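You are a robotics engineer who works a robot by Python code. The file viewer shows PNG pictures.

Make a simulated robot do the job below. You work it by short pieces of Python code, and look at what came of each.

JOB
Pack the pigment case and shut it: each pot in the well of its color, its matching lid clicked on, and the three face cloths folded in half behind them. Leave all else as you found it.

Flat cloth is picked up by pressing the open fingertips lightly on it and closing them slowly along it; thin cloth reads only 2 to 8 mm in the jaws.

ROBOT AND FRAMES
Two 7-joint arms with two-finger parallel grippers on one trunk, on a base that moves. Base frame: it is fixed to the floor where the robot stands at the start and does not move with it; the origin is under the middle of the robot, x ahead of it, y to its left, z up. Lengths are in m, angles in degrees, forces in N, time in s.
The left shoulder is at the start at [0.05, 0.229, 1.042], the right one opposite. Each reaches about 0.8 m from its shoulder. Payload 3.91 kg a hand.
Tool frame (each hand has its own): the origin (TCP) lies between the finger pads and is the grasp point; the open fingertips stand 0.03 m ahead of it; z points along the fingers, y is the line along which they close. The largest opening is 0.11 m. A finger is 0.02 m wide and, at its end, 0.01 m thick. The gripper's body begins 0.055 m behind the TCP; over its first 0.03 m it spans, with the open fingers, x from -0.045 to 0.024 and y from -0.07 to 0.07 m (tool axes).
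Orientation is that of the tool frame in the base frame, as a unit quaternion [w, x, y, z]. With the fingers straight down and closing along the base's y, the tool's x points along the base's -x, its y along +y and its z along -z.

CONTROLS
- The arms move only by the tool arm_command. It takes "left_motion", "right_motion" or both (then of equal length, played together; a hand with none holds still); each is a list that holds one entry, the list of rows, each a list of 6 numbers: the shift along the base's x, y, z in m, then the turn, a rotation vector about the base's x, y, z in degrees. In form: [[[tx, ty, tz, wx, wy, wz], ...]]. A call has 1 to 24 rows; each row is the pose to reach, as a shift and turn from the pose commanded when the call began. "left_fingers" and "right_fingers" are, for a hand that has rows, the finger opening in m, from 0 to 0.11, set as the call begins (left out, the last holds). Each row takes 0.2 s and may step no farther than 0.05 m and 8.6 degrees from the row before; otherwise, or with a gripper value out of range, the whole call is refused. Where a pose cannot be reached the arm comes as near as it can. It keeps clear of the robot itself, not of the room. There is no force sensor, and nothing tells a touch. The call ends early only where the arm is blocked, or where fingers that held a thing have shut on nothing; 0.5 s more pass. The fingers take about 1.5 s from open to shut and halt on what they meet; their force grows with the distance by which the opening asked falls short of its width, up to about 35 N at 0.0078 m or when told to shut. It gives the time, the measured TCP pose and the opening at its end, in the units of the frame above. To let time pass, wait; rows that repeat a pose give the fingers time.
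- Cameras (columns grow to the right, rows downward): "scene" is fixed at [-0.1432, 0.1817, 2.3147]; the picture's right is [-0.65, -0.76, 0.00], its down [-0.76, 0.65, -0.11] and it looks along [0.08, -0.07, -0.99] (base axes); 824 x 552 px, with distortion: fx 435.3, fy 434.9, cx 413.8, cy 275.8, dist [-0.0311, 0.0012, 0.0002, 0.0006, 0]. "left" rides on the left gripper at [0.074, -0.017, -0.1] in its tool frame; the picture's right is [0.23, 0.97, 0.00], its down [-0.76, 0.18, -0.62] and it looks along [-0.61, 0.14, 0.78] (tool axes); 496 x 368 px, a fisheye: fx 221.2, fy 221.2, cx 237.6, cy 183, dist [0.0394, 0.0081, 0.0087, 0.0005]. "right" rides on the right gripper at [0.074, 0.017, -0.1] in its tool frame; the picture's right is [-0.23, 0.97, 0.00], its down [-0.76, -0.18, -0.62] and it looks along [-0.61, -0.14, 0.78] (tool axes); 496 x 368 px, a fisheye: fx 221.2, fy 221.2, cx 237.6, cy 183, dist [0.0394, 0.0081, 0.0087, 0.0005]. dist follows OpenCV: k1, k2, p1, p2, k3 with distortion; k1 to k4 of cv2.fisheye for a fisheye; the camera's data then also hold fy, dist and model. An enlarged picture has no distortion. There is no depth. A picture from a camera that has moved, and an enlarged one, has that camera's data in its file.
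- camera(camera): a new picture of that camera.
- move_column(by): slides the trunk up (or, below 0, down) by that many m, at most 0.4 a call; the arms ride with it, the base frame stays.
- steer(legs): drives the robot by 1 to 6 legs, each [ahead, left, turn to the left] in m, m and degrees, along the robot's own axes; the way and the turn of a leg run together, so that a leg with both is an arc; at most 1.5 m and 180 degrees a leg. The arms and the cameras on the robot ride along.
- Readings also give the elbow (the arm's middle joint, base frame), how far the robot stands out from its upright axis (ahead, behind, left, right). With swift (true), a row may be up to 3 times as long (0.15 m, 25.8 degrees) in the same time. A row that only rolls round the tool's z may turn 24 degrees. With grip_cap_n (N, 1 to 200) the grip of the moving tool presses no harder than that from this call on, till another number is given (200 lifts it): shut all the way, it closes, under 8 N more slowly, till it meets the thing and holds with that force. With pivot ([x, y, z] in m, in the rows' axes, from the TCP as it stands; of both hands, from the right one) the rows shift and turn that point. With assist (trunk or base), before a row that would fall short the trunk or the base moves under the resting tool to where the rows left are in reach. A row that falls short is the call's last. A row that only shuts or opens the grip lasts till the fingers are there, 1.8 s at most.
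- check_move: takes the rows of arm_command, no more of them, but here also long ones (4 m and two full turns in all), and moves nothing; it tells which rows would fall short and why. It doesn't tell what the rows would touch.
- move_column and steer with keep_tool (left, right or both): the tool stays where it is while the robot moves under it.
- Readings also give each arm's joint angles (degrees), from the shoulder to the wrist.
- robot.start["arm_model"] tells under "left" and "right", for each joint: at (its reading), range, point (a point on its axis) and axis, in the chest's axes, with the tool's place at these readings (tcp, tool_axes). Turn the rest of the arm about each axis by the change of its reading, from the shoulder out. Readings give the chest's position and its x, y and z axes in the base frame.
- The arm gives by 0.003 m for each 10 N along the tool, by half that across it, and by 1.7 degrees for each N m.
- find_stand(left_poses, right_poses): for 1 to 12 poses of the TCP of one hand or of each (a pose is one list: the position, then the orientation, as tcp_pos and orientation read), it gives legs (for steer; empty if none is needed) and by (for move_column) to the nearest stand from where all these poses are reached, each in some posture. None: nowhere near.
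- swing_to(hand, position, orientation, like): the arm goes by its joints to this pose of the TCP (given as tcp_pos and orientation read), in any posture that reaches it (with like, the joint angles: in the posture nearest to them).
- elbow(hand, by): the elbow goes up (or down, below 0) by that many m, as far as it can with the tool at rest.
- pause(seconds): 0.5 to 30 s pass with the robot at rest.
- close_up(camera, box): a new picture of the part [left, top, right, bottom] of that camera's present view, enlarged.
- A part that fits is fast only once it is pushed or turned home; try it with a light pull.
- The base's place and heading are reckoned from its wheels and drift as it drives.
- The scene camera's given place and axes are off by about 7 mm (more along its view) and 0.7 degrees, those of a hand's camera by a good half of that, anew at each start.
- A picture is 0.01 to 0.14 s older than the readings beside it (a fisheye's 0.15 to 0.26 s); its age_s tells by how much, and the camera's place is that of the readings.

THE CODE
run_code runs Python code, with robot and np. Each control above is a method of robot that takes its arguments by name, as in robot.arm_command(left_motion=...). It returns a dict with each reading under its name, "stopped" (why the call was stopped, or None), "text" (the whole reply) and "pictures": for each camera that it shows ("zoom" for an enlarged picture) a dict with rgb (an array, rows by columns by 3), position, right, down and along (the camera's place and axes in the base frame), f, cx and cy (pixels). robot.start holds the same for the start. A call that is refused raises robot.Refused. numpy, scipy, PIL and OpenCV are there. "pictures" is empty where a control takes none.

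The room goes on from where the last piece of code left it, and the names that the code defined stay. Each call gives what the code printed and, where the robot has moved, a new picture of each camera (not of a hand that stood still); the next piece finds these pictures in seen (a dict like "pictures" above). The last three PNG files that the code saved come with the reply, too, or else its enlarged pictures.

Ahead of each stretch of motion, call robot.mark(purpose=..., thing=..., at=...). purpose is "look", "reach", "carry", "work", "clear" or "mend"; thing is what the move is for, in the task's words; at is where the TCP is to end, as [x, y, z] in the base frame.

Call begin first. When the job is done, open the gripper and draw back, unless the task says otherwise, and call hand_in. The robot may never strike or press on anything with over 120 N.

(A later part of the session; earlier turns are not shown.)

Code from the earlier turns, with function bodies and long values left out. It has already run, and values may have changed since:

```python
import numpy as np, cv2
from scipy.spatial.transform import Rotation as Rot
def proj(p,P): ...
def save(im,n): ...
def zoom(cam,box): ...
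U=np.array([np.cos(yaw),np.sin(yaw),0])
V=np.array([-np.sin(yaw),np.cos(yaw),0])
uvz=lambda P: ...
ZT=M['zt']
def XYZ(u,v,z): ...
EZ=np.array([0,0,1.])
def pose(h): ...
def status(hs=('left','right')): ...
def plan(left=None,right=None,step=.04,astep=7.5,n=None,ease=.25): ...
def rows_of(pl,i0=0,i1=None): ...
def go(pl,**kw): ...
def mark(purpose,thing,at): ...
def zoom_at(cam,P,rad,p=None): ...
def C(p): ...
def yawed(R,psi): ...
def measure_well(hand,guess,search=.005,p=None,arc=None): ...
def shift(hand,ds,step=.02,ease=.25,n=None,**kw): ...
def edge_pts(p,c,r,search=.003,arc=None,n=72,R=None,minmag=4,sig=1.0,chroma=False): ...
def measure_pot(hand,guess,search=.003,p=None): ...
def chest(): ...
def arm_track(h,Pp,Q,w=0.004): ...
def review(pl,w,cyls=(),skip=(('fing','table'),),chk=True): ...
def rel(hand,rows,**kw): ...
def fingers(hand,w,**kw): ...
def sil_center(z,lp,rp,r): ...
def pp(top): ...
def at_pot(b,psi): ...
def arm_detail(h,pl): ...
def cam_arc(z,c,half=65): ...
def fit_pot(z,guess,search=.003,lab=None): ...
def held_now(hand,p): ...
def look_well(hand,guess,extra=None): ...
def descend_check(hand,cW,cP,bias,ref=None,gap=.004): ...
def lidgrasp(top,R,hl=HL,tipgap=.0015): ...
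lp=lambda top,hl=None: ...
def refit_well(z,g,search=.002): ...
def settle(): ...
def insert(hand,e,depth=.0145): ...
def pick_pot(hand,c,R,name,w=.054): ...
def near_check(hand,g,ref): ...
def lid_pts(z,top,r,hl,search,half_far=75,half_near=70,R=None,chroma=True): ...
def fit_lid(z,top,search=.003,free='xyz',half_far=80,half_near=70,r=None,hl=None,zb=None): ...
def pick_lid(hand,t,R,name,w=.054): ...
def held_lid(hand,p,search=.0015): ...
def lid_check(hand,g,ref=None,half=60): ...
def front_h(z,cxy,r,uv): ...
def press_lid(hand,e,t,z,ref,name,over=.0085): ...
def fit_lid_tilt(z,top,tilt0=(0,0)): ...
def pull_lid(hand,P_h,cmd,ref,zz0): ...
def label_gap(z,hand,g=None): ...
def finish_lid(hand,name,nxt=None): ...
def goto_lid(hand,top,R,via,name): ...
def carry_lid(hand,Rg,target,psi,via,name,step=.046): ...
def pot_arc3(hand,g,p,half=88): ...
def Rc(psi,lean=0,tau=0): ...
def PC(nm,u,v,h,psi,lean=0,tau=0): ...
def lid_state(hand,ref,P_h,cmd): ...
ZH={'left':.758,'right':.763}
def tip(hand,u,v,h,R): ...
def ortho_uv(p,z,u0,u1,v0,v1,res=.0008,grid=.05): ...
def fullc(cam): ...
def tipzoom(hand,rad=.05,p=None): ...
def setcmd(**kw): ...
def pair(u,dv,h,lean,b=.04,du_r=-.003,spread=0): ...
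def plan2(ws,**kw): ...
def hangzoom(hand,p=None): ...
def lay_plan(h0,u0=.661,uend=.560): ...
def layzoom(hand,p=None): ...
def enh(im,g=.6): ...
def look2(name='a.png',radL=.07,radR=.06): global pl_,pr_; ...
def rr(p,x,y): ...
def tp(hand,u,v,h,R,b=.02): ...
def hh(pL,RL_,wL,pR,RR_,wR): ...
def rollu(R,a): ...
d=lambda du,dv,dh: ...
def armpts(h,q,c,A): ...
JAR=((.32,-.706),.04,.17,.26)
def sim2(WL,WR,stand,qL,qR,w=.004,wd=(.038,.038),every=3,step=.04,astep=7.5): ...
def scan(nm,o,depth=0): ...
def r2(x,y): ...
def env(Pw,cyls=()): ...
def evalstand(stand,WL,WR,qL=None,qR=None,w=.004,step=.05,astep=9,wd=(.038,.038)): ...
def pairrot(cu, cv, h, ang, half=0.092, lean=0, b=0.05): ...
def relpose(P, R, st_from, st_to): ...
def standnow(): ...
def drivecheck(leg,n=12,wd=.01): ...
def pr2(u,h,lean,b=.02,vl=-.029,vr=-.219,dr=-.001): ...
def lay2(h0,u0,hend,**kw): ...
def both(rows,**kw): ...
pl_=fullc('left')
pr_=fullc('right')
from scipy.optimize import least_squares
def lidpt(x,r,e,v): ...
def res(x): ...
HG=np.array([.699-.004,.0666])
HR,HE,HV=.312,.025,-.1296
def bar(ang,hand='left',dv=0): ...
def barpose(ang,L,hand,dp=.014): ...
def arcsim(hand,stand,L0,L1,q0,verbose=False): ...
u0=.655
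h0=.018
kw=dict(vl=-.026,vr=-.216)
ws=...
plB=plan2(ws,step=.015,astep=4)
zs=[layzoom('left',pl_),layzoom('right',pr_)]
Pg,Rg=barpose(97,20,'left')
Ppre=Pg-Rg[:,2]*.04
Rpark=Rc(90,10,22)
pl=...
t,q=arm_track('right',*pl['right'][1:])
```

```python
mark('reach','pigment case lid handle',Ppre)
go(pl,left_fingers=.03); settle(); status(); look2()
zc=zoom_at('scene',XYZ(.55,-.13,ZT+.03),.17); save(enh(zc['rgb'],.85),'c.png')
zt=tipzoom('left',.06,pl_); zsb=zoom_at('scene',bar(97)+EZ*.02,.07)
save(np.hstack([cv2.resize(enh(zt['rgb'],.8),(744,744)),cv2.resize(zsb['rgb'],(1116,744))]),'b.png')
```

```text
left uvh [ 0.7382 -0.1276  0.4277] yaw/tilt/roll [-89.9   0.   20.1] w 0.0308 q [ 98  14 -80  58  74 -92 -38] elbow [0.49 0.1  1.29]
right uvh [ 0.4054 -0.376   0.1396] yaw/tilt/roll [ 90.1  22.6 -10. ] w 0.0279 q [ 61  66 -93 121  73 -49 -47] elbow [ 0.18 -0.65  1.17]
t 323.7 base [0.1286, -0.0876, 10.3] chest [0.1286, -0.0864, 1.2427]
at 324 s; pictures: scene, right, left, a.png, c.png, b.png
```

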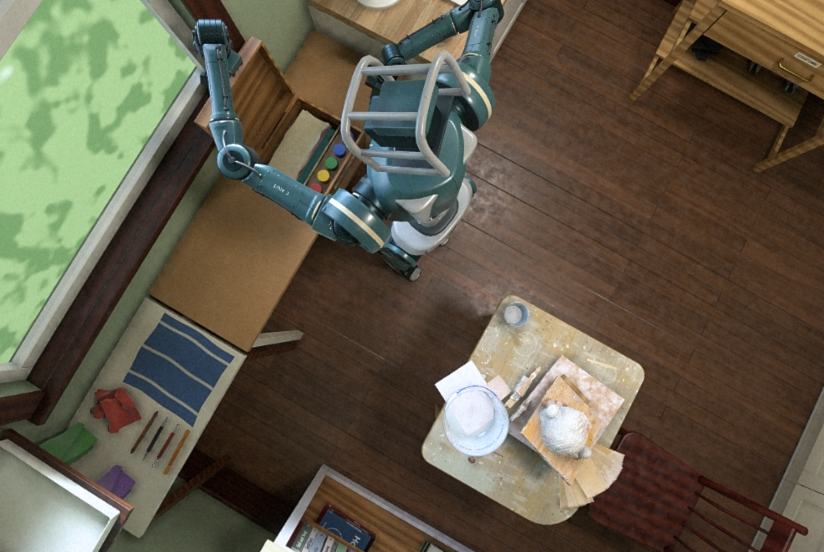

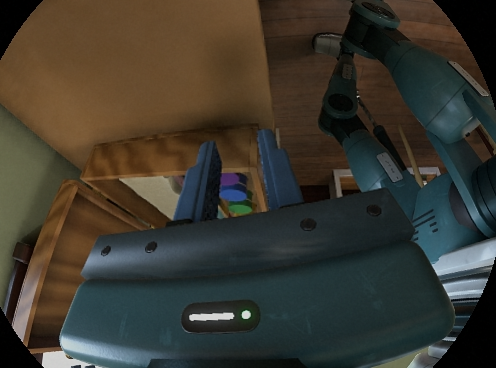

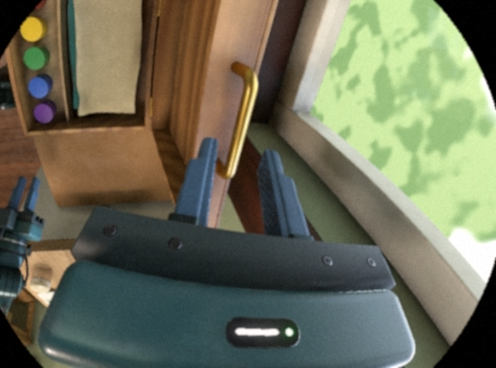

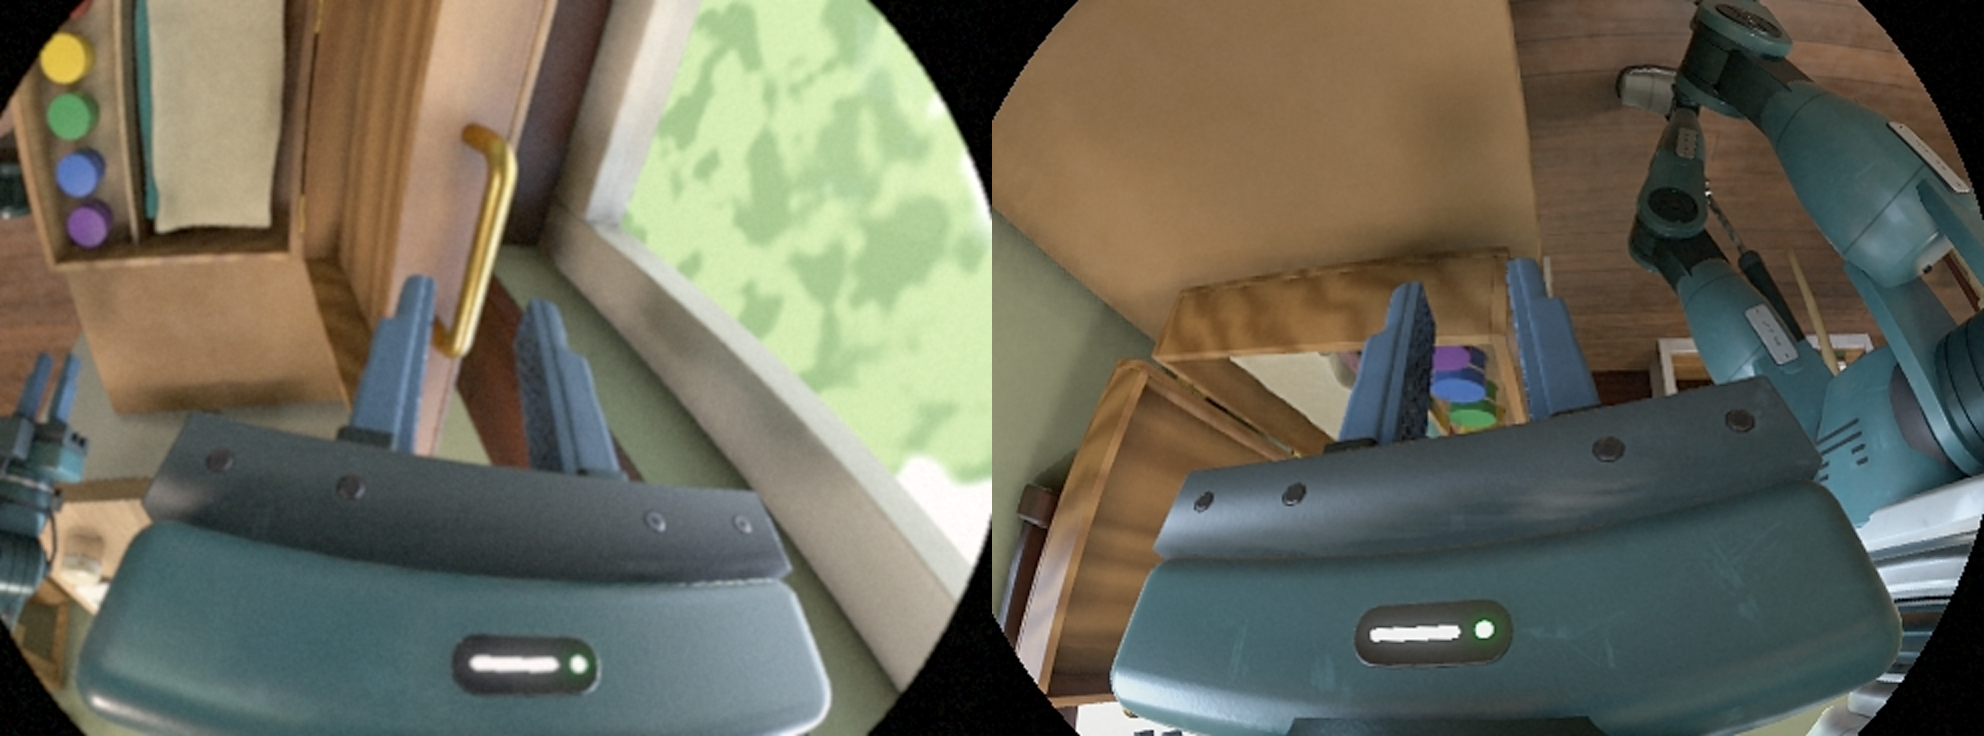

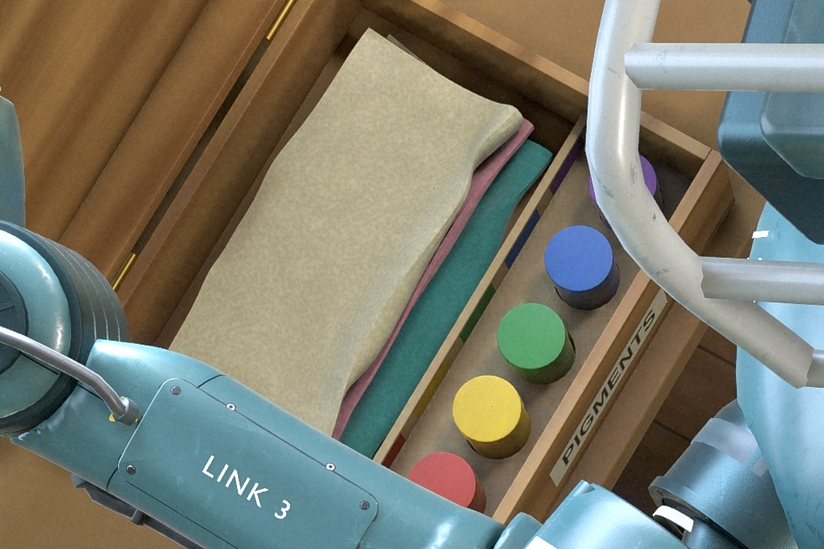

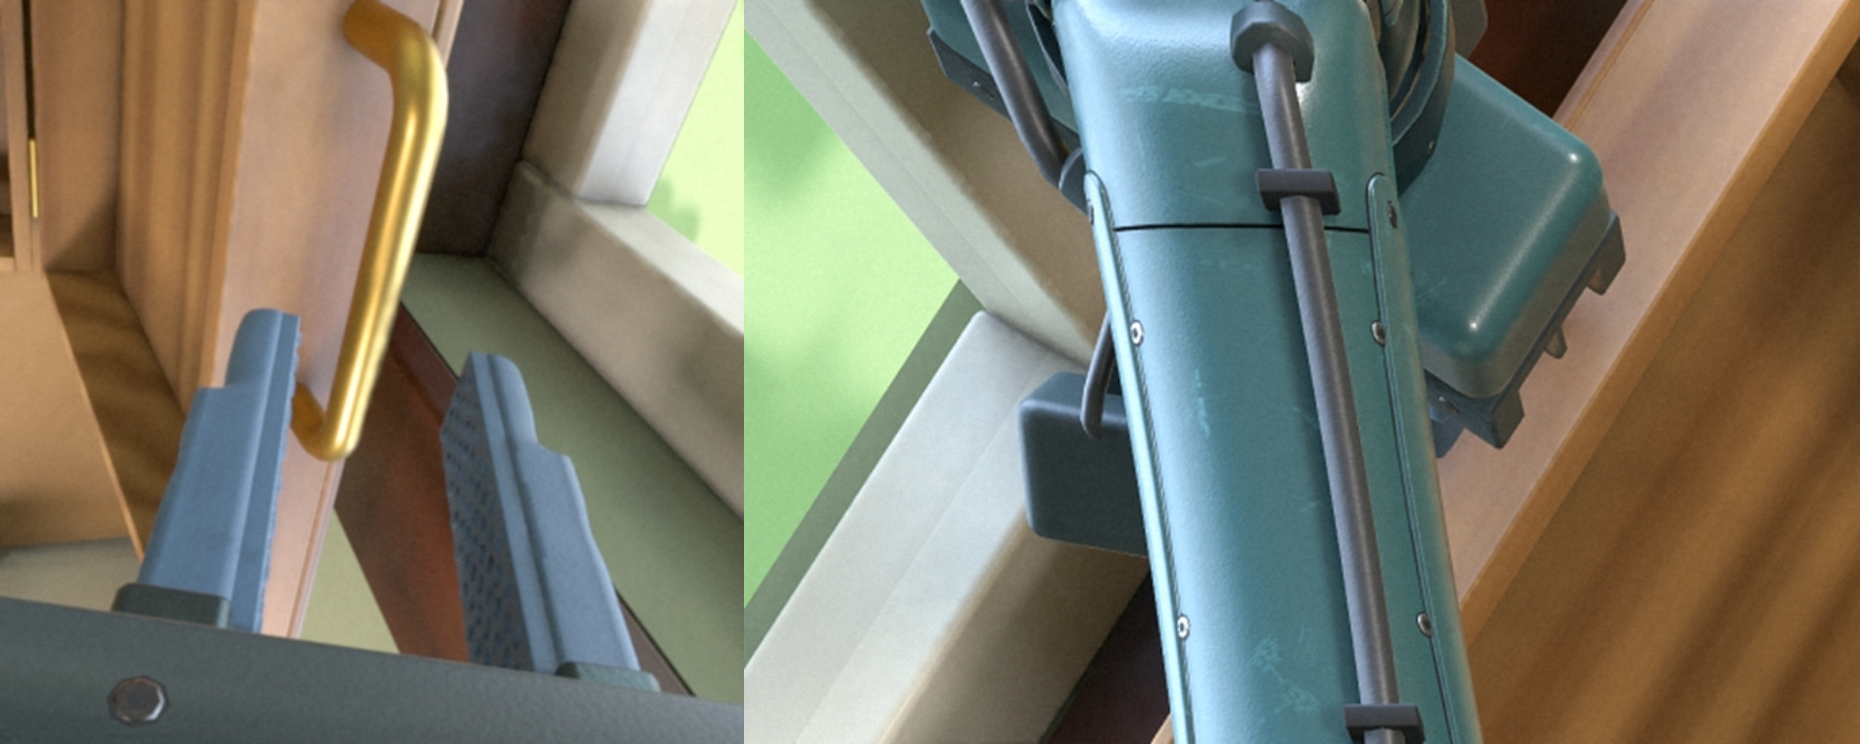

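```python
im1,us,vs=ortho_uv(zc,ZT+.03,.40,.72,-.30,.05,res=.0005,grid=.02)
zk=zoom('left',[0,0,180,140]); zk['cam']='left'
im2,us,vs=ortho_uv(zk,ZH['left']+.03,.40,.72,-.30,.05,res=.0005,grid=.02)
save(np.hstack([im1,im2]),'c.png')
zb_=zoom('left',[175,50,315,190]); zb_['cam']='left'
def handle_polys(ang,off=np.zeros(3)):
    a=np.radians(ang); f=lambda r,e,v: XYZ(HG[0]-r*np.cos(a)+e*np.sin(a),v+.002,ZH['left']+HG[1]+r*np.sin(a)+e*np.cos(a))+off
    L=lambda p,q: np.linspace(p,q,12)
    return [np.vstack([L(f(.285,HE,HV+.045),f(HR,HE,HV+.045)),L(f(HR,HE,HV+.045),f(HR,HE,HV-.045)),L(f(HR,HE,HV-.045),f(.285,HE,HV-.045))]),
            L(f(.285,0,.026),f(.285,0,-.286)),L(f(.285,.0465,.026),f(.285,.0465,-.286)),L(f(0,0,.026),f(0,0,-.286))]
def drawp(p,polys,s=2):
    im=cv2.resize(np.ascontiguousarray(p['rgb']),None,fx=s,fy=s,interpolation=cv2.INTER_CUBIC)
    for P in polys:
        uv=(proj(C(p),P)+.5)*s-.5
        if np.abs(uv).max()<1e4: cv2.polylines(im,[np.round(uv*16).astype(np.int32)],False,(255,0,0),1,cv2.LINE_AA,4)
    return im
save(drawp(zb_,handle_polys(97)),'a.png'); save(drawp(zk,handle_polys(97)),'b.png')
```

```text
at 324 s; pictures: c.png, a.png, b.png
```

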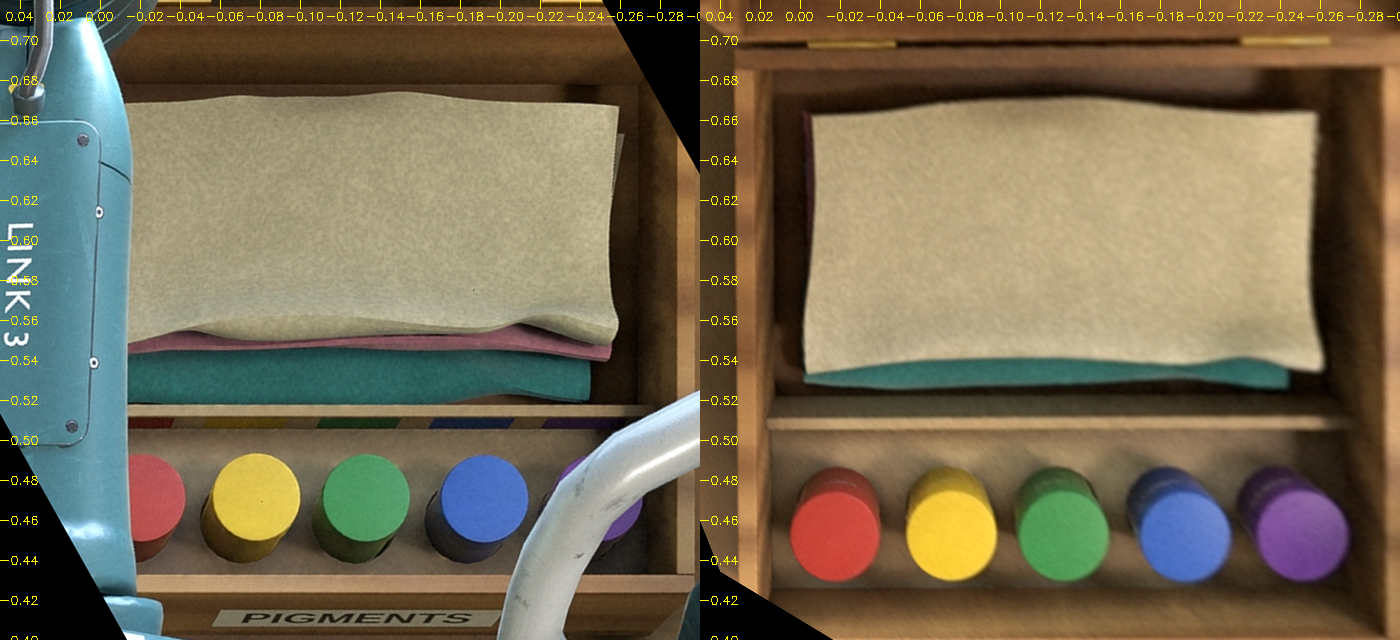

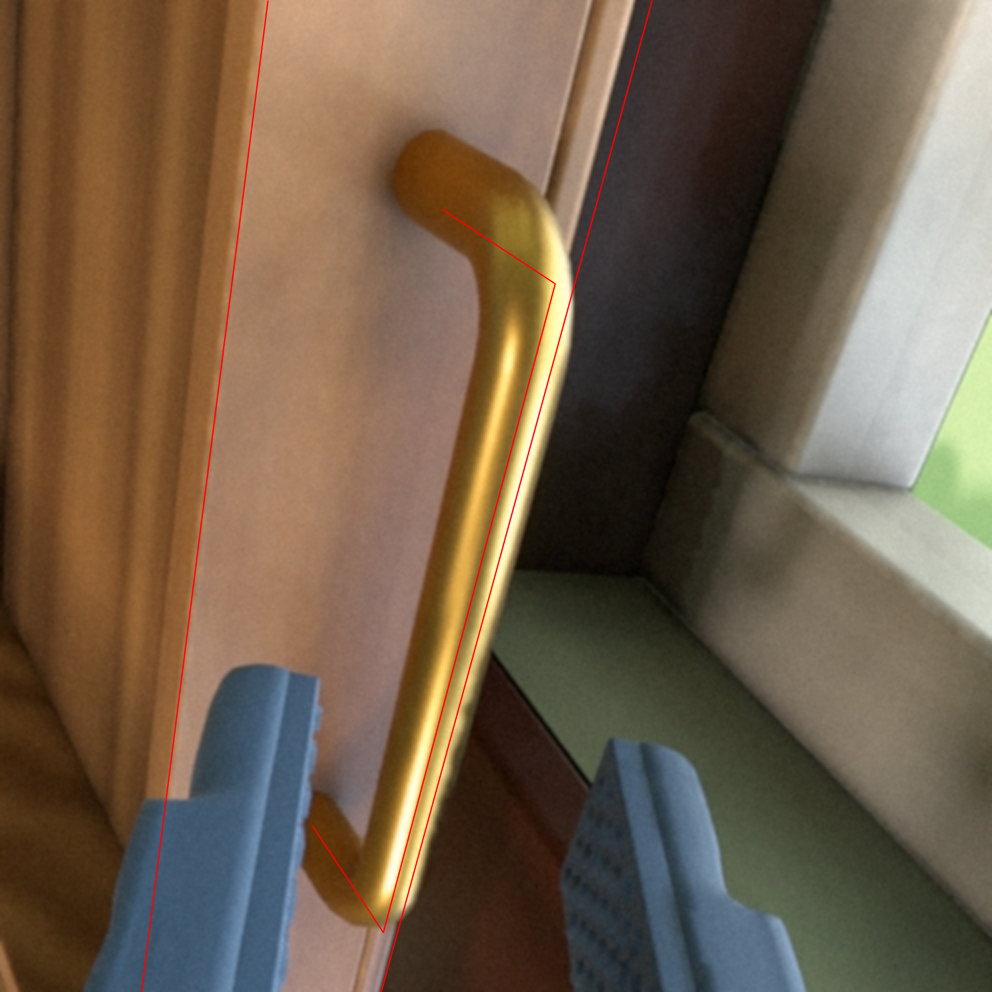

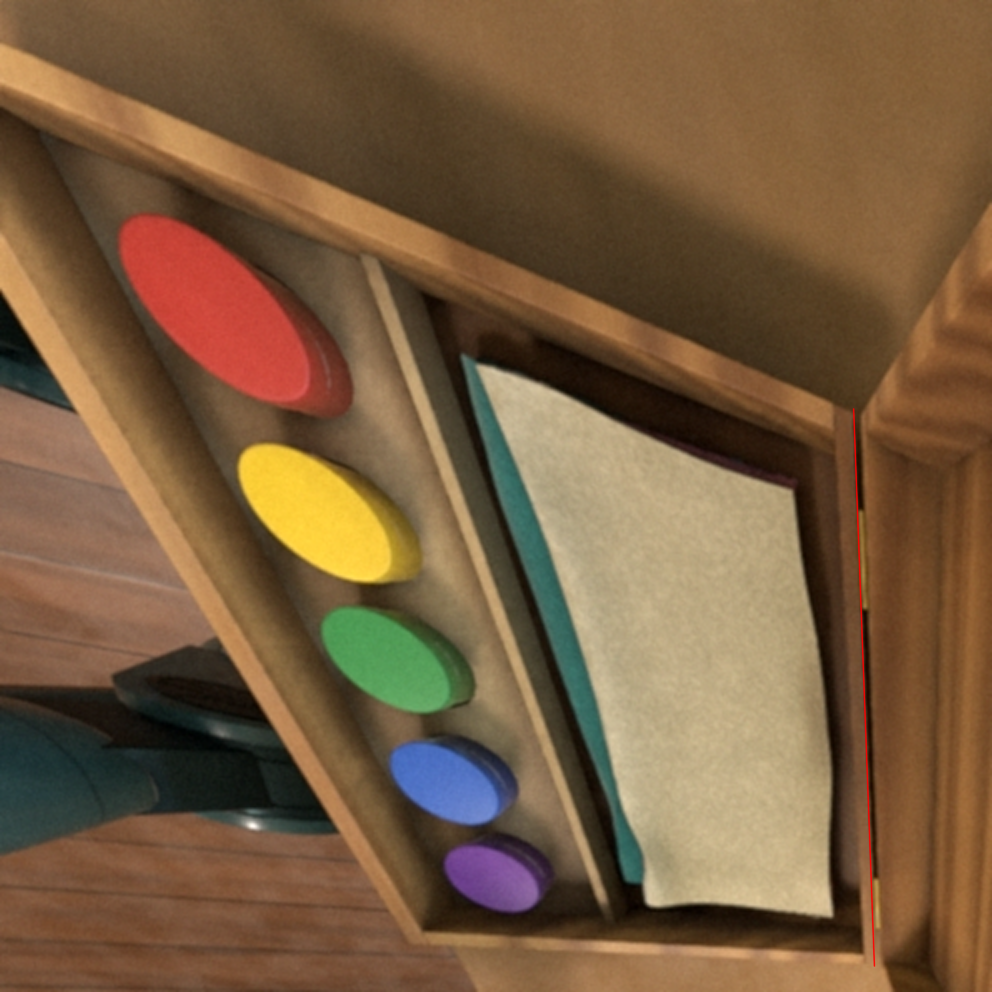

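```python
Cb=C(zb_)
def resh(x):
    a=np.radians(97); off=XYZ(*x[:3]); f=lambda r,e,v: XYZ(HG[0]-r*np.cos(a)+e*np.sin(a),v+.002,ZH['left']+HG[1]+r*np.sin(a)+e*np.cos(a))+off
    pj=lambda P:(proj(Cb,P[None])[0]+.5)*2-.5
    o=list(pj(f(.285,HE,HV+.045))-(432,176))+list((pj(f(.285,HE,HV-.045))-(306,810))*.5)
    def dline(p,q,xy): p,q=pj(p),pj(q); t=(q-p)/np.linalg.norm(q-p); w=np.array(xy)-p; return t[0]*w[1]-t[1]*w[0]
    b0,b1=f(HR,HE,HV+.045),f(HR,HE,HV-.045)
    o+=[dline(b0,b1,(520,350)),dline(b0,b1,(402,850))]
    o+=[dline(f(.285,0,0),f(.285,0,-.2),xy) for xy in ((252,60),(182,690))]
    return o+[x[2]*1000]
s=least_squares(resh,[0,0,0]); print(s.x.round(4),np.round(s.fun,1))
B0=bar(97)+XYZ(*s.x); print(uvz(B0), 'radius',np.hypot(B0@U-HG[0],B0[2]-ZH['left']-HG[1]),np.hypot(HR,HE))
Pg=B0-Rg[:,2]*(.03-.015); print(uvz(Pg), Rg.T@(Pg-pose('left')[0]))
```

```text
[-0.0001  0.0026 -0.0025] [ 6.3  2.4  1.8 -3.7  5.  -6.5  0.1 -8.3 -2.5]
[ 0.7577 -0.125   1.1287] radius 0.3105272923036238 0.313
[ 0.7526 -0.125   1.1428] [ 0.0027 -0.0006  0.0437]
at 324 s; pictures: none, as the robot has not moved
```

```python
Pg=B0-Rg[:,2]*(.03-.014)
mark('reach','pigment case lid handle',Pg)
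go(plan(left=[(Pg,Rg)],step=.014),left_fingers=.024); print(Rg.T@(pose('left')[0]-Pg))
r=fingers('left',0,grip_cap_n=12); print(r['left_width'],Rg.T@(pose('left')[0]-Pg)); status(['left'])
pl_=fullc('left'); zt=tipzoom('left',.05,pl_)
def barintool(zt,off):
    p,R=pose('left'); T=lambda x,y,z:p+R@np.array([x,y,z]); L=lambda a,b:np.linspace(a,b,8)
    return [np.vstack([L(T(.045,0,off),T(-.045,0,off))]),L(T(.01,-.015,.03),T(.01,.015,.03))]
save(drawp(zt,handle_polys(97,XYZ(*s.x))[:1]+barintool(zt,.016)),'a.png')
```

```text
[ 0.0002 -0.0004 -0.0011]
0.0097 [-0.0002 -0.0009  0.0006]
left uvh [ 0.7516 -0.1252  0.3865] yaw/tilt/roll [-89.9  -0.1  19.9] w 0.0097 q [ 94  14 -81  56  72 -88 -39] elbow [0.49 0.09 1.27]
t 326.5 base [0.1285, -0.0876, 10.3] chest [0.1283, -0.0866, 1.2427]
at 327 s; pictures: scene, left, a.png
```

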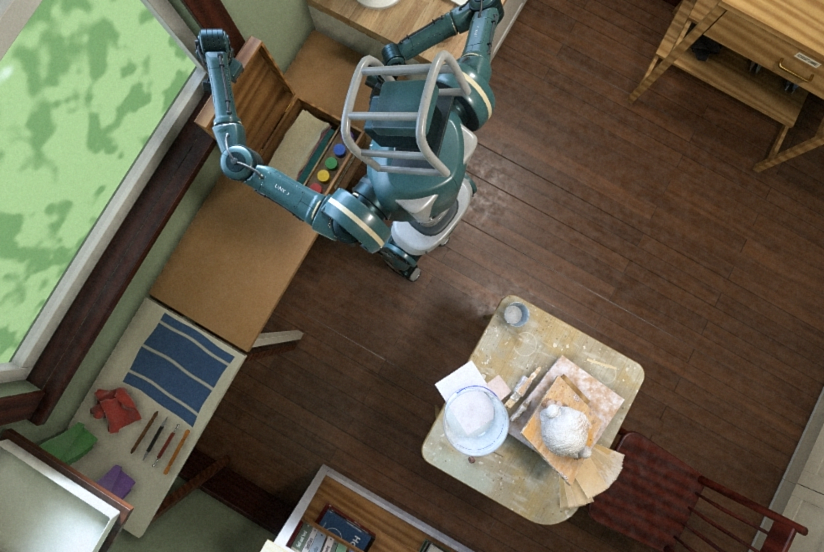

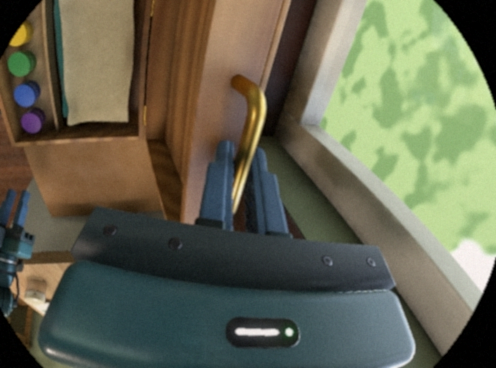

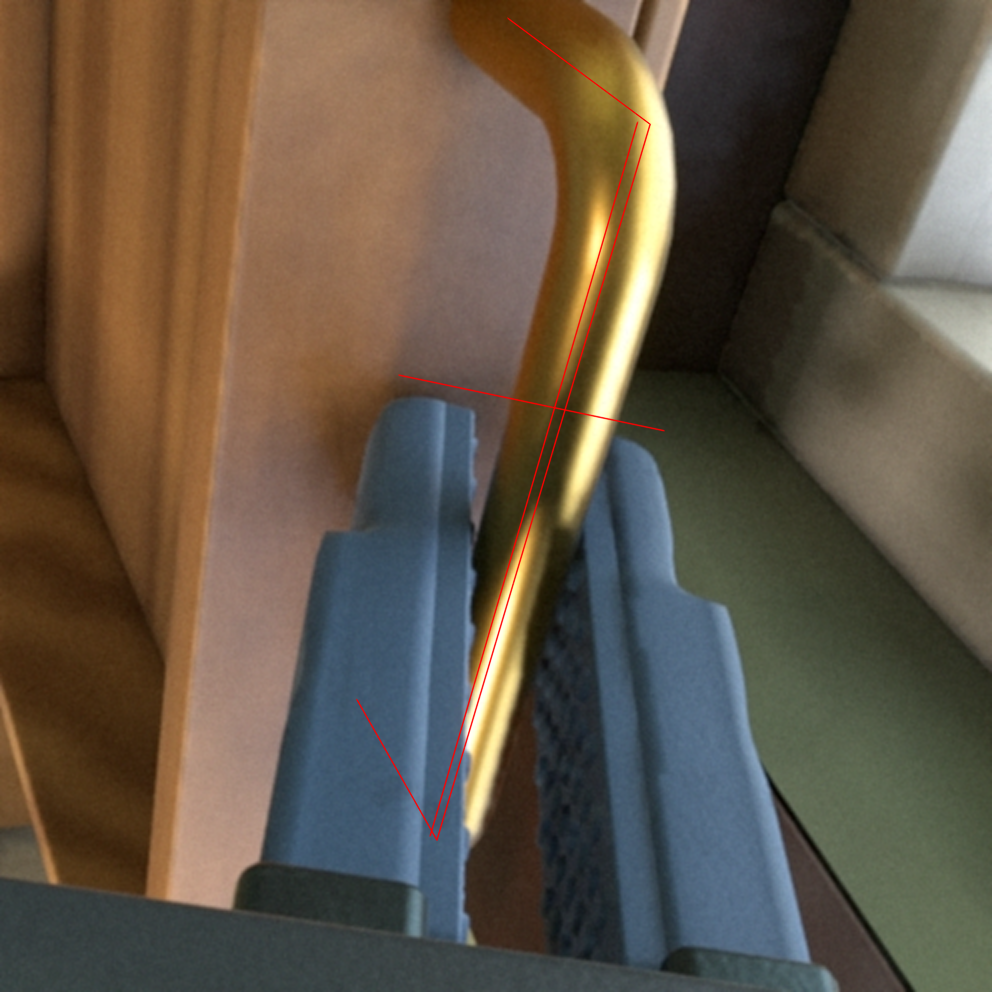

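```python
import inspect
print(Pg,Rg,B0,HG,HR,HE,s.x)
status()
```

```text
[0.7492 0.1418 1.1438] [[-0.3445  0.8822  0.3211]
 [ 0.9388  0.3237  0.1178]
 [-0.      0.342  -0.9397]] [0.7544 0.1437 1.1287] [0.695  0.0666] 0.312 0.025 [-0.0001  0.0026 -0.0025]
left uvh [ 0.7516 -0.1252  0.3865] yaw/tilt/roll [-89.9  -0.1  19.9] w 0.0097 q [ 94  14 -81  56  72 -88 -39] elbow [0.49 0.09 1.27]
right uvh [ 0.4052 -0.3759  0.1398] yaw/tilt/roll [ 90.1  22.6 -10. ] w 0.0279 q [ 61  66 -93 121  73 -49 -47] elbow [ 0.18 -0.65  1.17]
t 326.5 base [0.1285, -0.0876, 10.3] chest [0.1283, -0.0866, 1.2427]
at 327 s; pictures: none, as the robot has not moved
```

```python
look2()
sc=fullc('scene')
print(HV)
z=zoom_at('scene',XYZ(.6,-.125,.9),110) if False else None
```

```text
-0.1296
at 327 s; pictures: a.png
```

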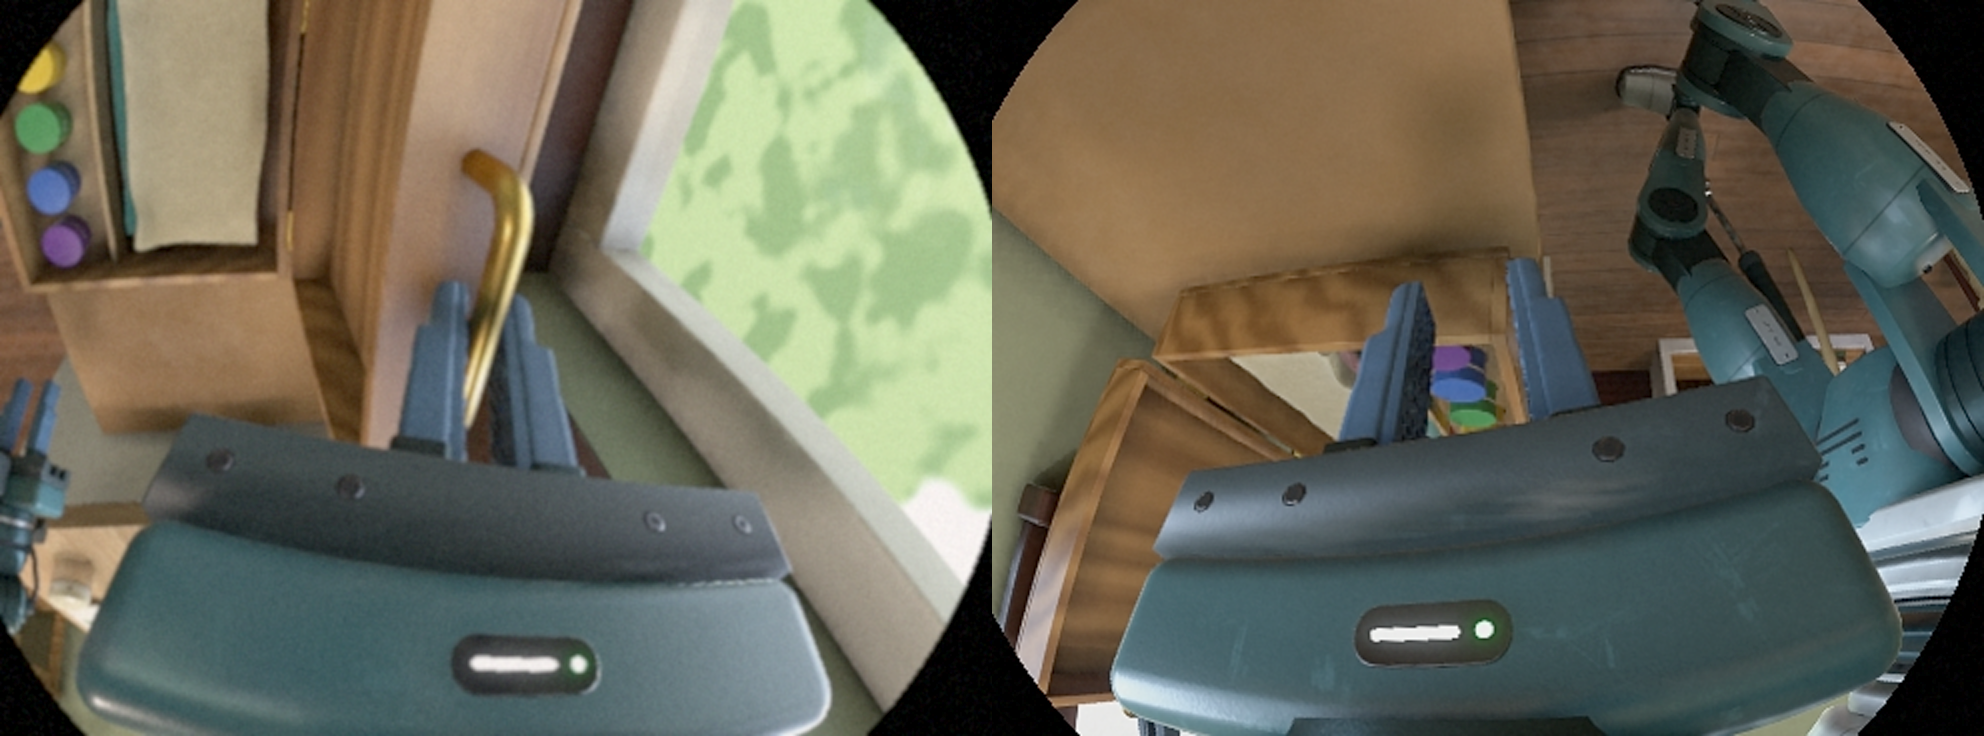

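```python
off0=B0-bar(97)
print('off0 uvz',uvz(B0)-uvz(bar(97)))
ov=np.dot(off0,V)*V
def lidpose(a):
    f=a/97
    L=15+5*f
    R=Rc(-90,L)
    b=bar(a)+ov+(off0-ov)*f
    return b-R[:,2]*.016,R,b
p97,R97,_=lidpose(97)
print(p97-Pg, p97-pose('left')[0], uvz(lidpose(0)[2])-[0,0,ZH['left']])
def ease_s(n,e=.25):
    t=np.arange(1,n+1)/n; vm=1/(1-e)
    return np.where(t<e,vm*t**2/(2*e),np.where(t>1-e,1-vm*(1-t)**2/(2*e),vm*(t-e/2)))
angs=97-(97-14)*ease_s(22)
Pp=np.array([lidpose(a)[0] for a in angs]); Q=Rot.from_matrix([lidpose(a)[1] for a in angs])
pl={'left':((Pg,Rg),Pp,Q)}
print(np.round(angs,1)); print(np.linalg.norm(np.diff(Pp,axis=0),axis=1).max())
t,q=arm_track('left',Pp,Q); print(min(t),min(x[2] for x in t),max(x[3] for x in t),np.round(q))
print(robot.check_move(**rows_of(pl))['text'])
# distance of the left hand path to the parked right hand
pr,Rr=pose('right'); print('min dist TCPs',np.linalg.norm(Pp-pr,axis=1).min(), uvz(pr+Rr@np.array([.074,.017,-.1]))-[0,0,ZT])
```

```text
off0 uvz [-0.0001  0.0026 -0.0025]
[0. 0. 0.] [0.0005 0.0004 0.0009] [ 0.383  -0.125   0.0916]
[96.5 95.2 92.9 89.7 85.6 80.7 75.6 70.6 65.6 60.5 55.5 50.5 45.4 40.4
 35.4 30.3 25.4 21.3 18.1 15.8 14.5 14. ]
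0.02737671696854878
(0.08, 'wall', 27, np.float64(0.0), [0.49, 0.1, 1.27]) 14 0.0 [  82.   20. -110.  129.   56.  -86.   35.]
every row is in reach
min dist TCPs 0.2548894579398414 [ 0.3775 -0.4823  0.2004]
at 327 s; pictures: scene
```

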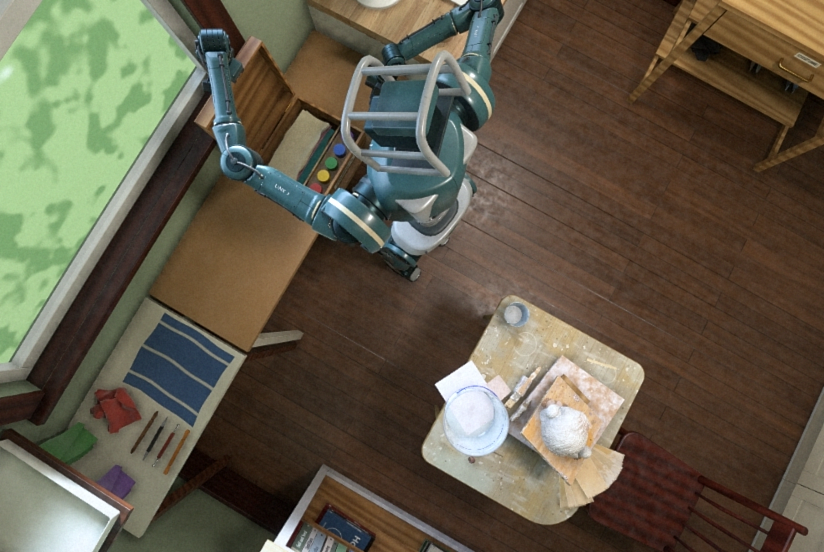

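```python
angs=97-(97-35)*ease_s(17)
Pp=np.array([lidpose(a)[0] for a in angs]); Q=Rot.from_matrix([lidpose(a)[1] for a in angs])
pl={'left':((Pg,Rg),Pp,Q)}
mark('work','pigment case lid',lidpose(0)[0])
r=go(pl)
status(('left',)); print('lag',uvz(pose('left')[0])-uvz(Pp[-1]))
look2()
save(np.hstack([enh(drawp(pl_,handle_polys(35,ov)+barintool(0,.016)),.75),enh(drawp(pr_,handle_polys(35,ov)),.75)]),'b.png')
```

```text
left uvh [ 0.4486 -0.1261  0.2817] yaw/tilt/roll [-89.6   0.6  17.2] w 0.0099 q [ 82  27 -88 128  67 -99  19] elbow [0.48 0.16 1.2 ]
t 330.2 base [0.1285, -0.0876, 10.3] chest [0.1285, -0.0868, 1.2423]
lag [-0.0005 -0.0011 -0.0004]
at 330 s; pictures: scene, left, a.png, b.png
```

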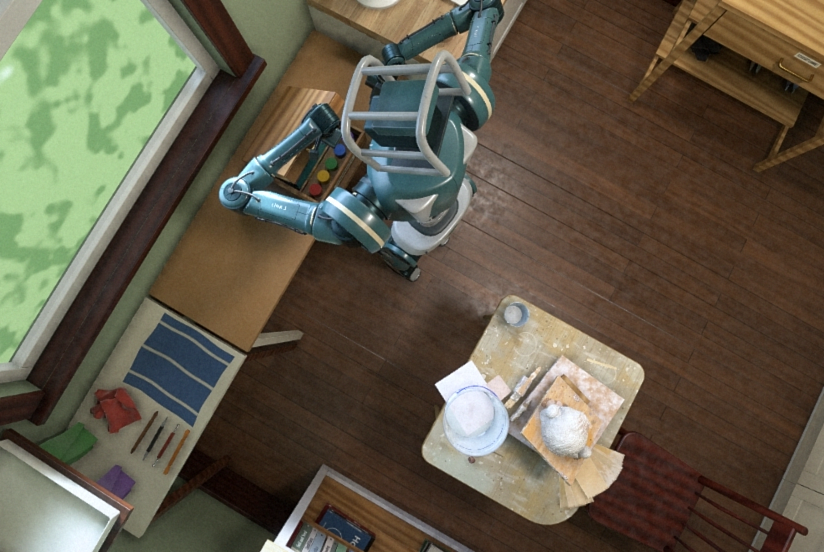

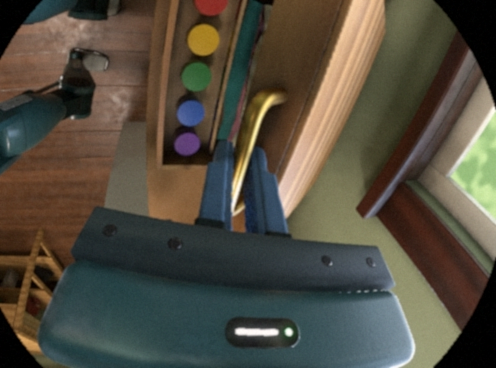

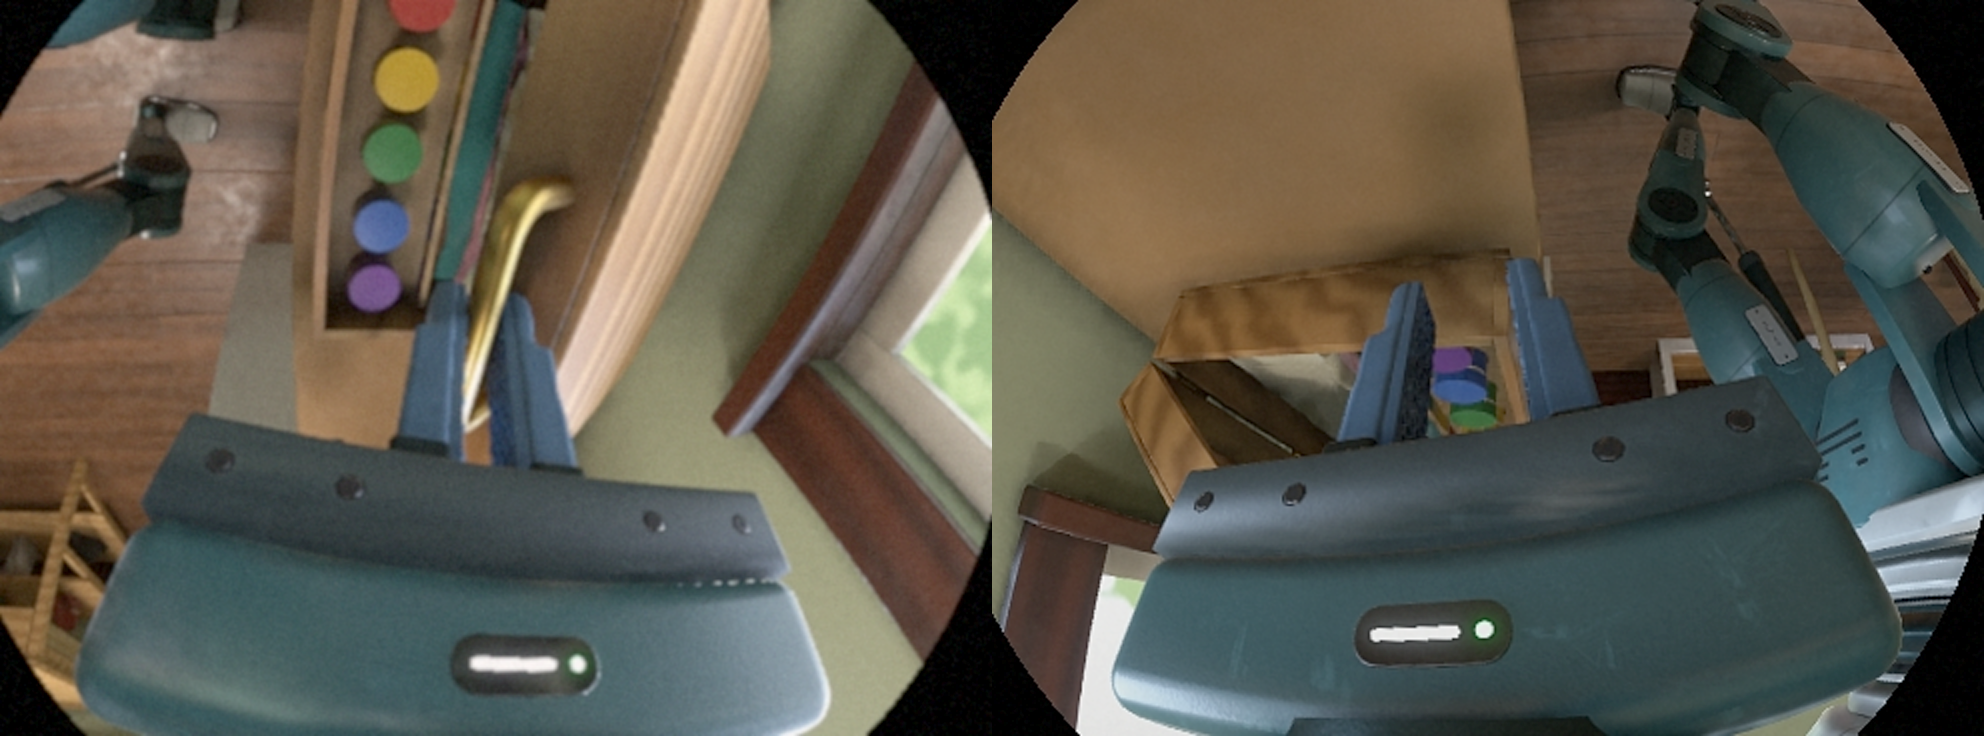

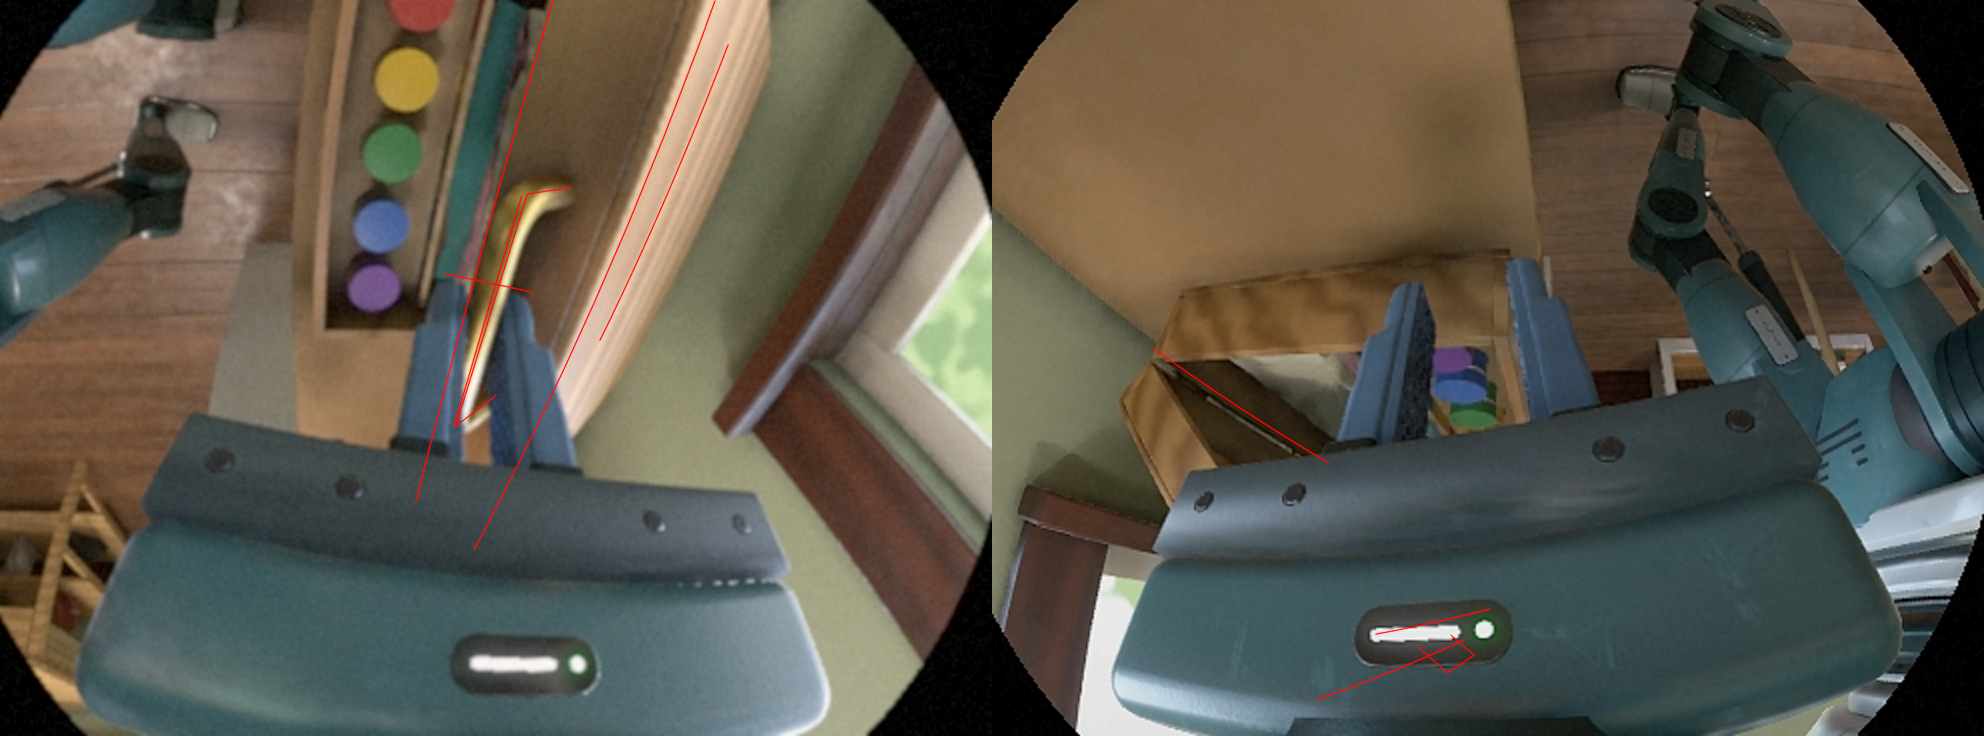

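```python
z=zoom('right',[60,140,200,250])
save(enh(z['rgb'],.55),'c.png')
```

```text
at 330 s; pictures: c.png
```

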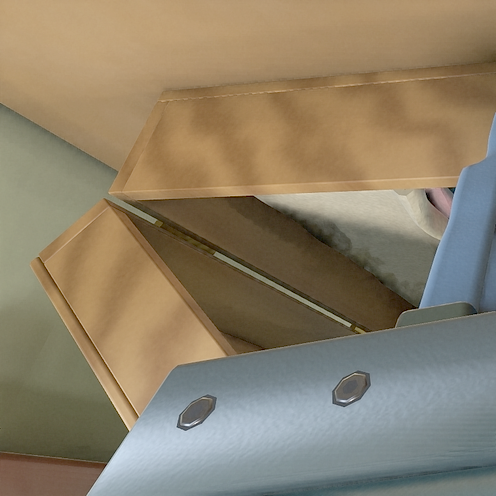

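```python
angs=np.array([34.2,32,28.5,24.2,19.8,15.5,11.6,8.2,5.4,3.3,1.8,.8,.2,-.1])
Pp=np.array([lidpose(a)[0] for a in angs]); Q=Rot.from_matrix([lidpose(a)[1] for a in angs])
pl={'left':(lidpose(35)[:2],Pp,Q)}
t,q=arm_track('left',Pp,Q); print(min(t),min(x[2] for x in t),max(x[3] for x in t),np.round(q))
ck=robot.check_move(**rows_of(pl))['text']; print(ck)
if 'every row' in ck:
    r=go(pl)
    status(('left',)); print('lag',uvz(pose('left')[0])-uvz(Pp[-1]))
    look2()
    z=zoom('right',[60,90,290,260]); save(enh(z['rgb'],.6),'c.png')
```

```text
(0.182, 'front', 21, np.float64(0.0), [0.46, 0.14, 1.12]) 14 0.0 [  67.   21. -112.  123.   42.  -86.   32.]
every row is in reach
left uvh [ 0.3773 -0.1246  0.1078] yaw/tilt/roll [-89.5  -0.   14.8] w 0.0099 q [  63   22 -109  123   40  -89   30] elbow [0.45 0.14 1.1 ]
t 333.3 base [0.1286, -0.0876, 10.3] chest [0.1283, -0.0863, 1.2415]
lag [-0.0015  0.0004 -0.0003]
at 333 s; pictures: scene, left, a.png, c.png
```

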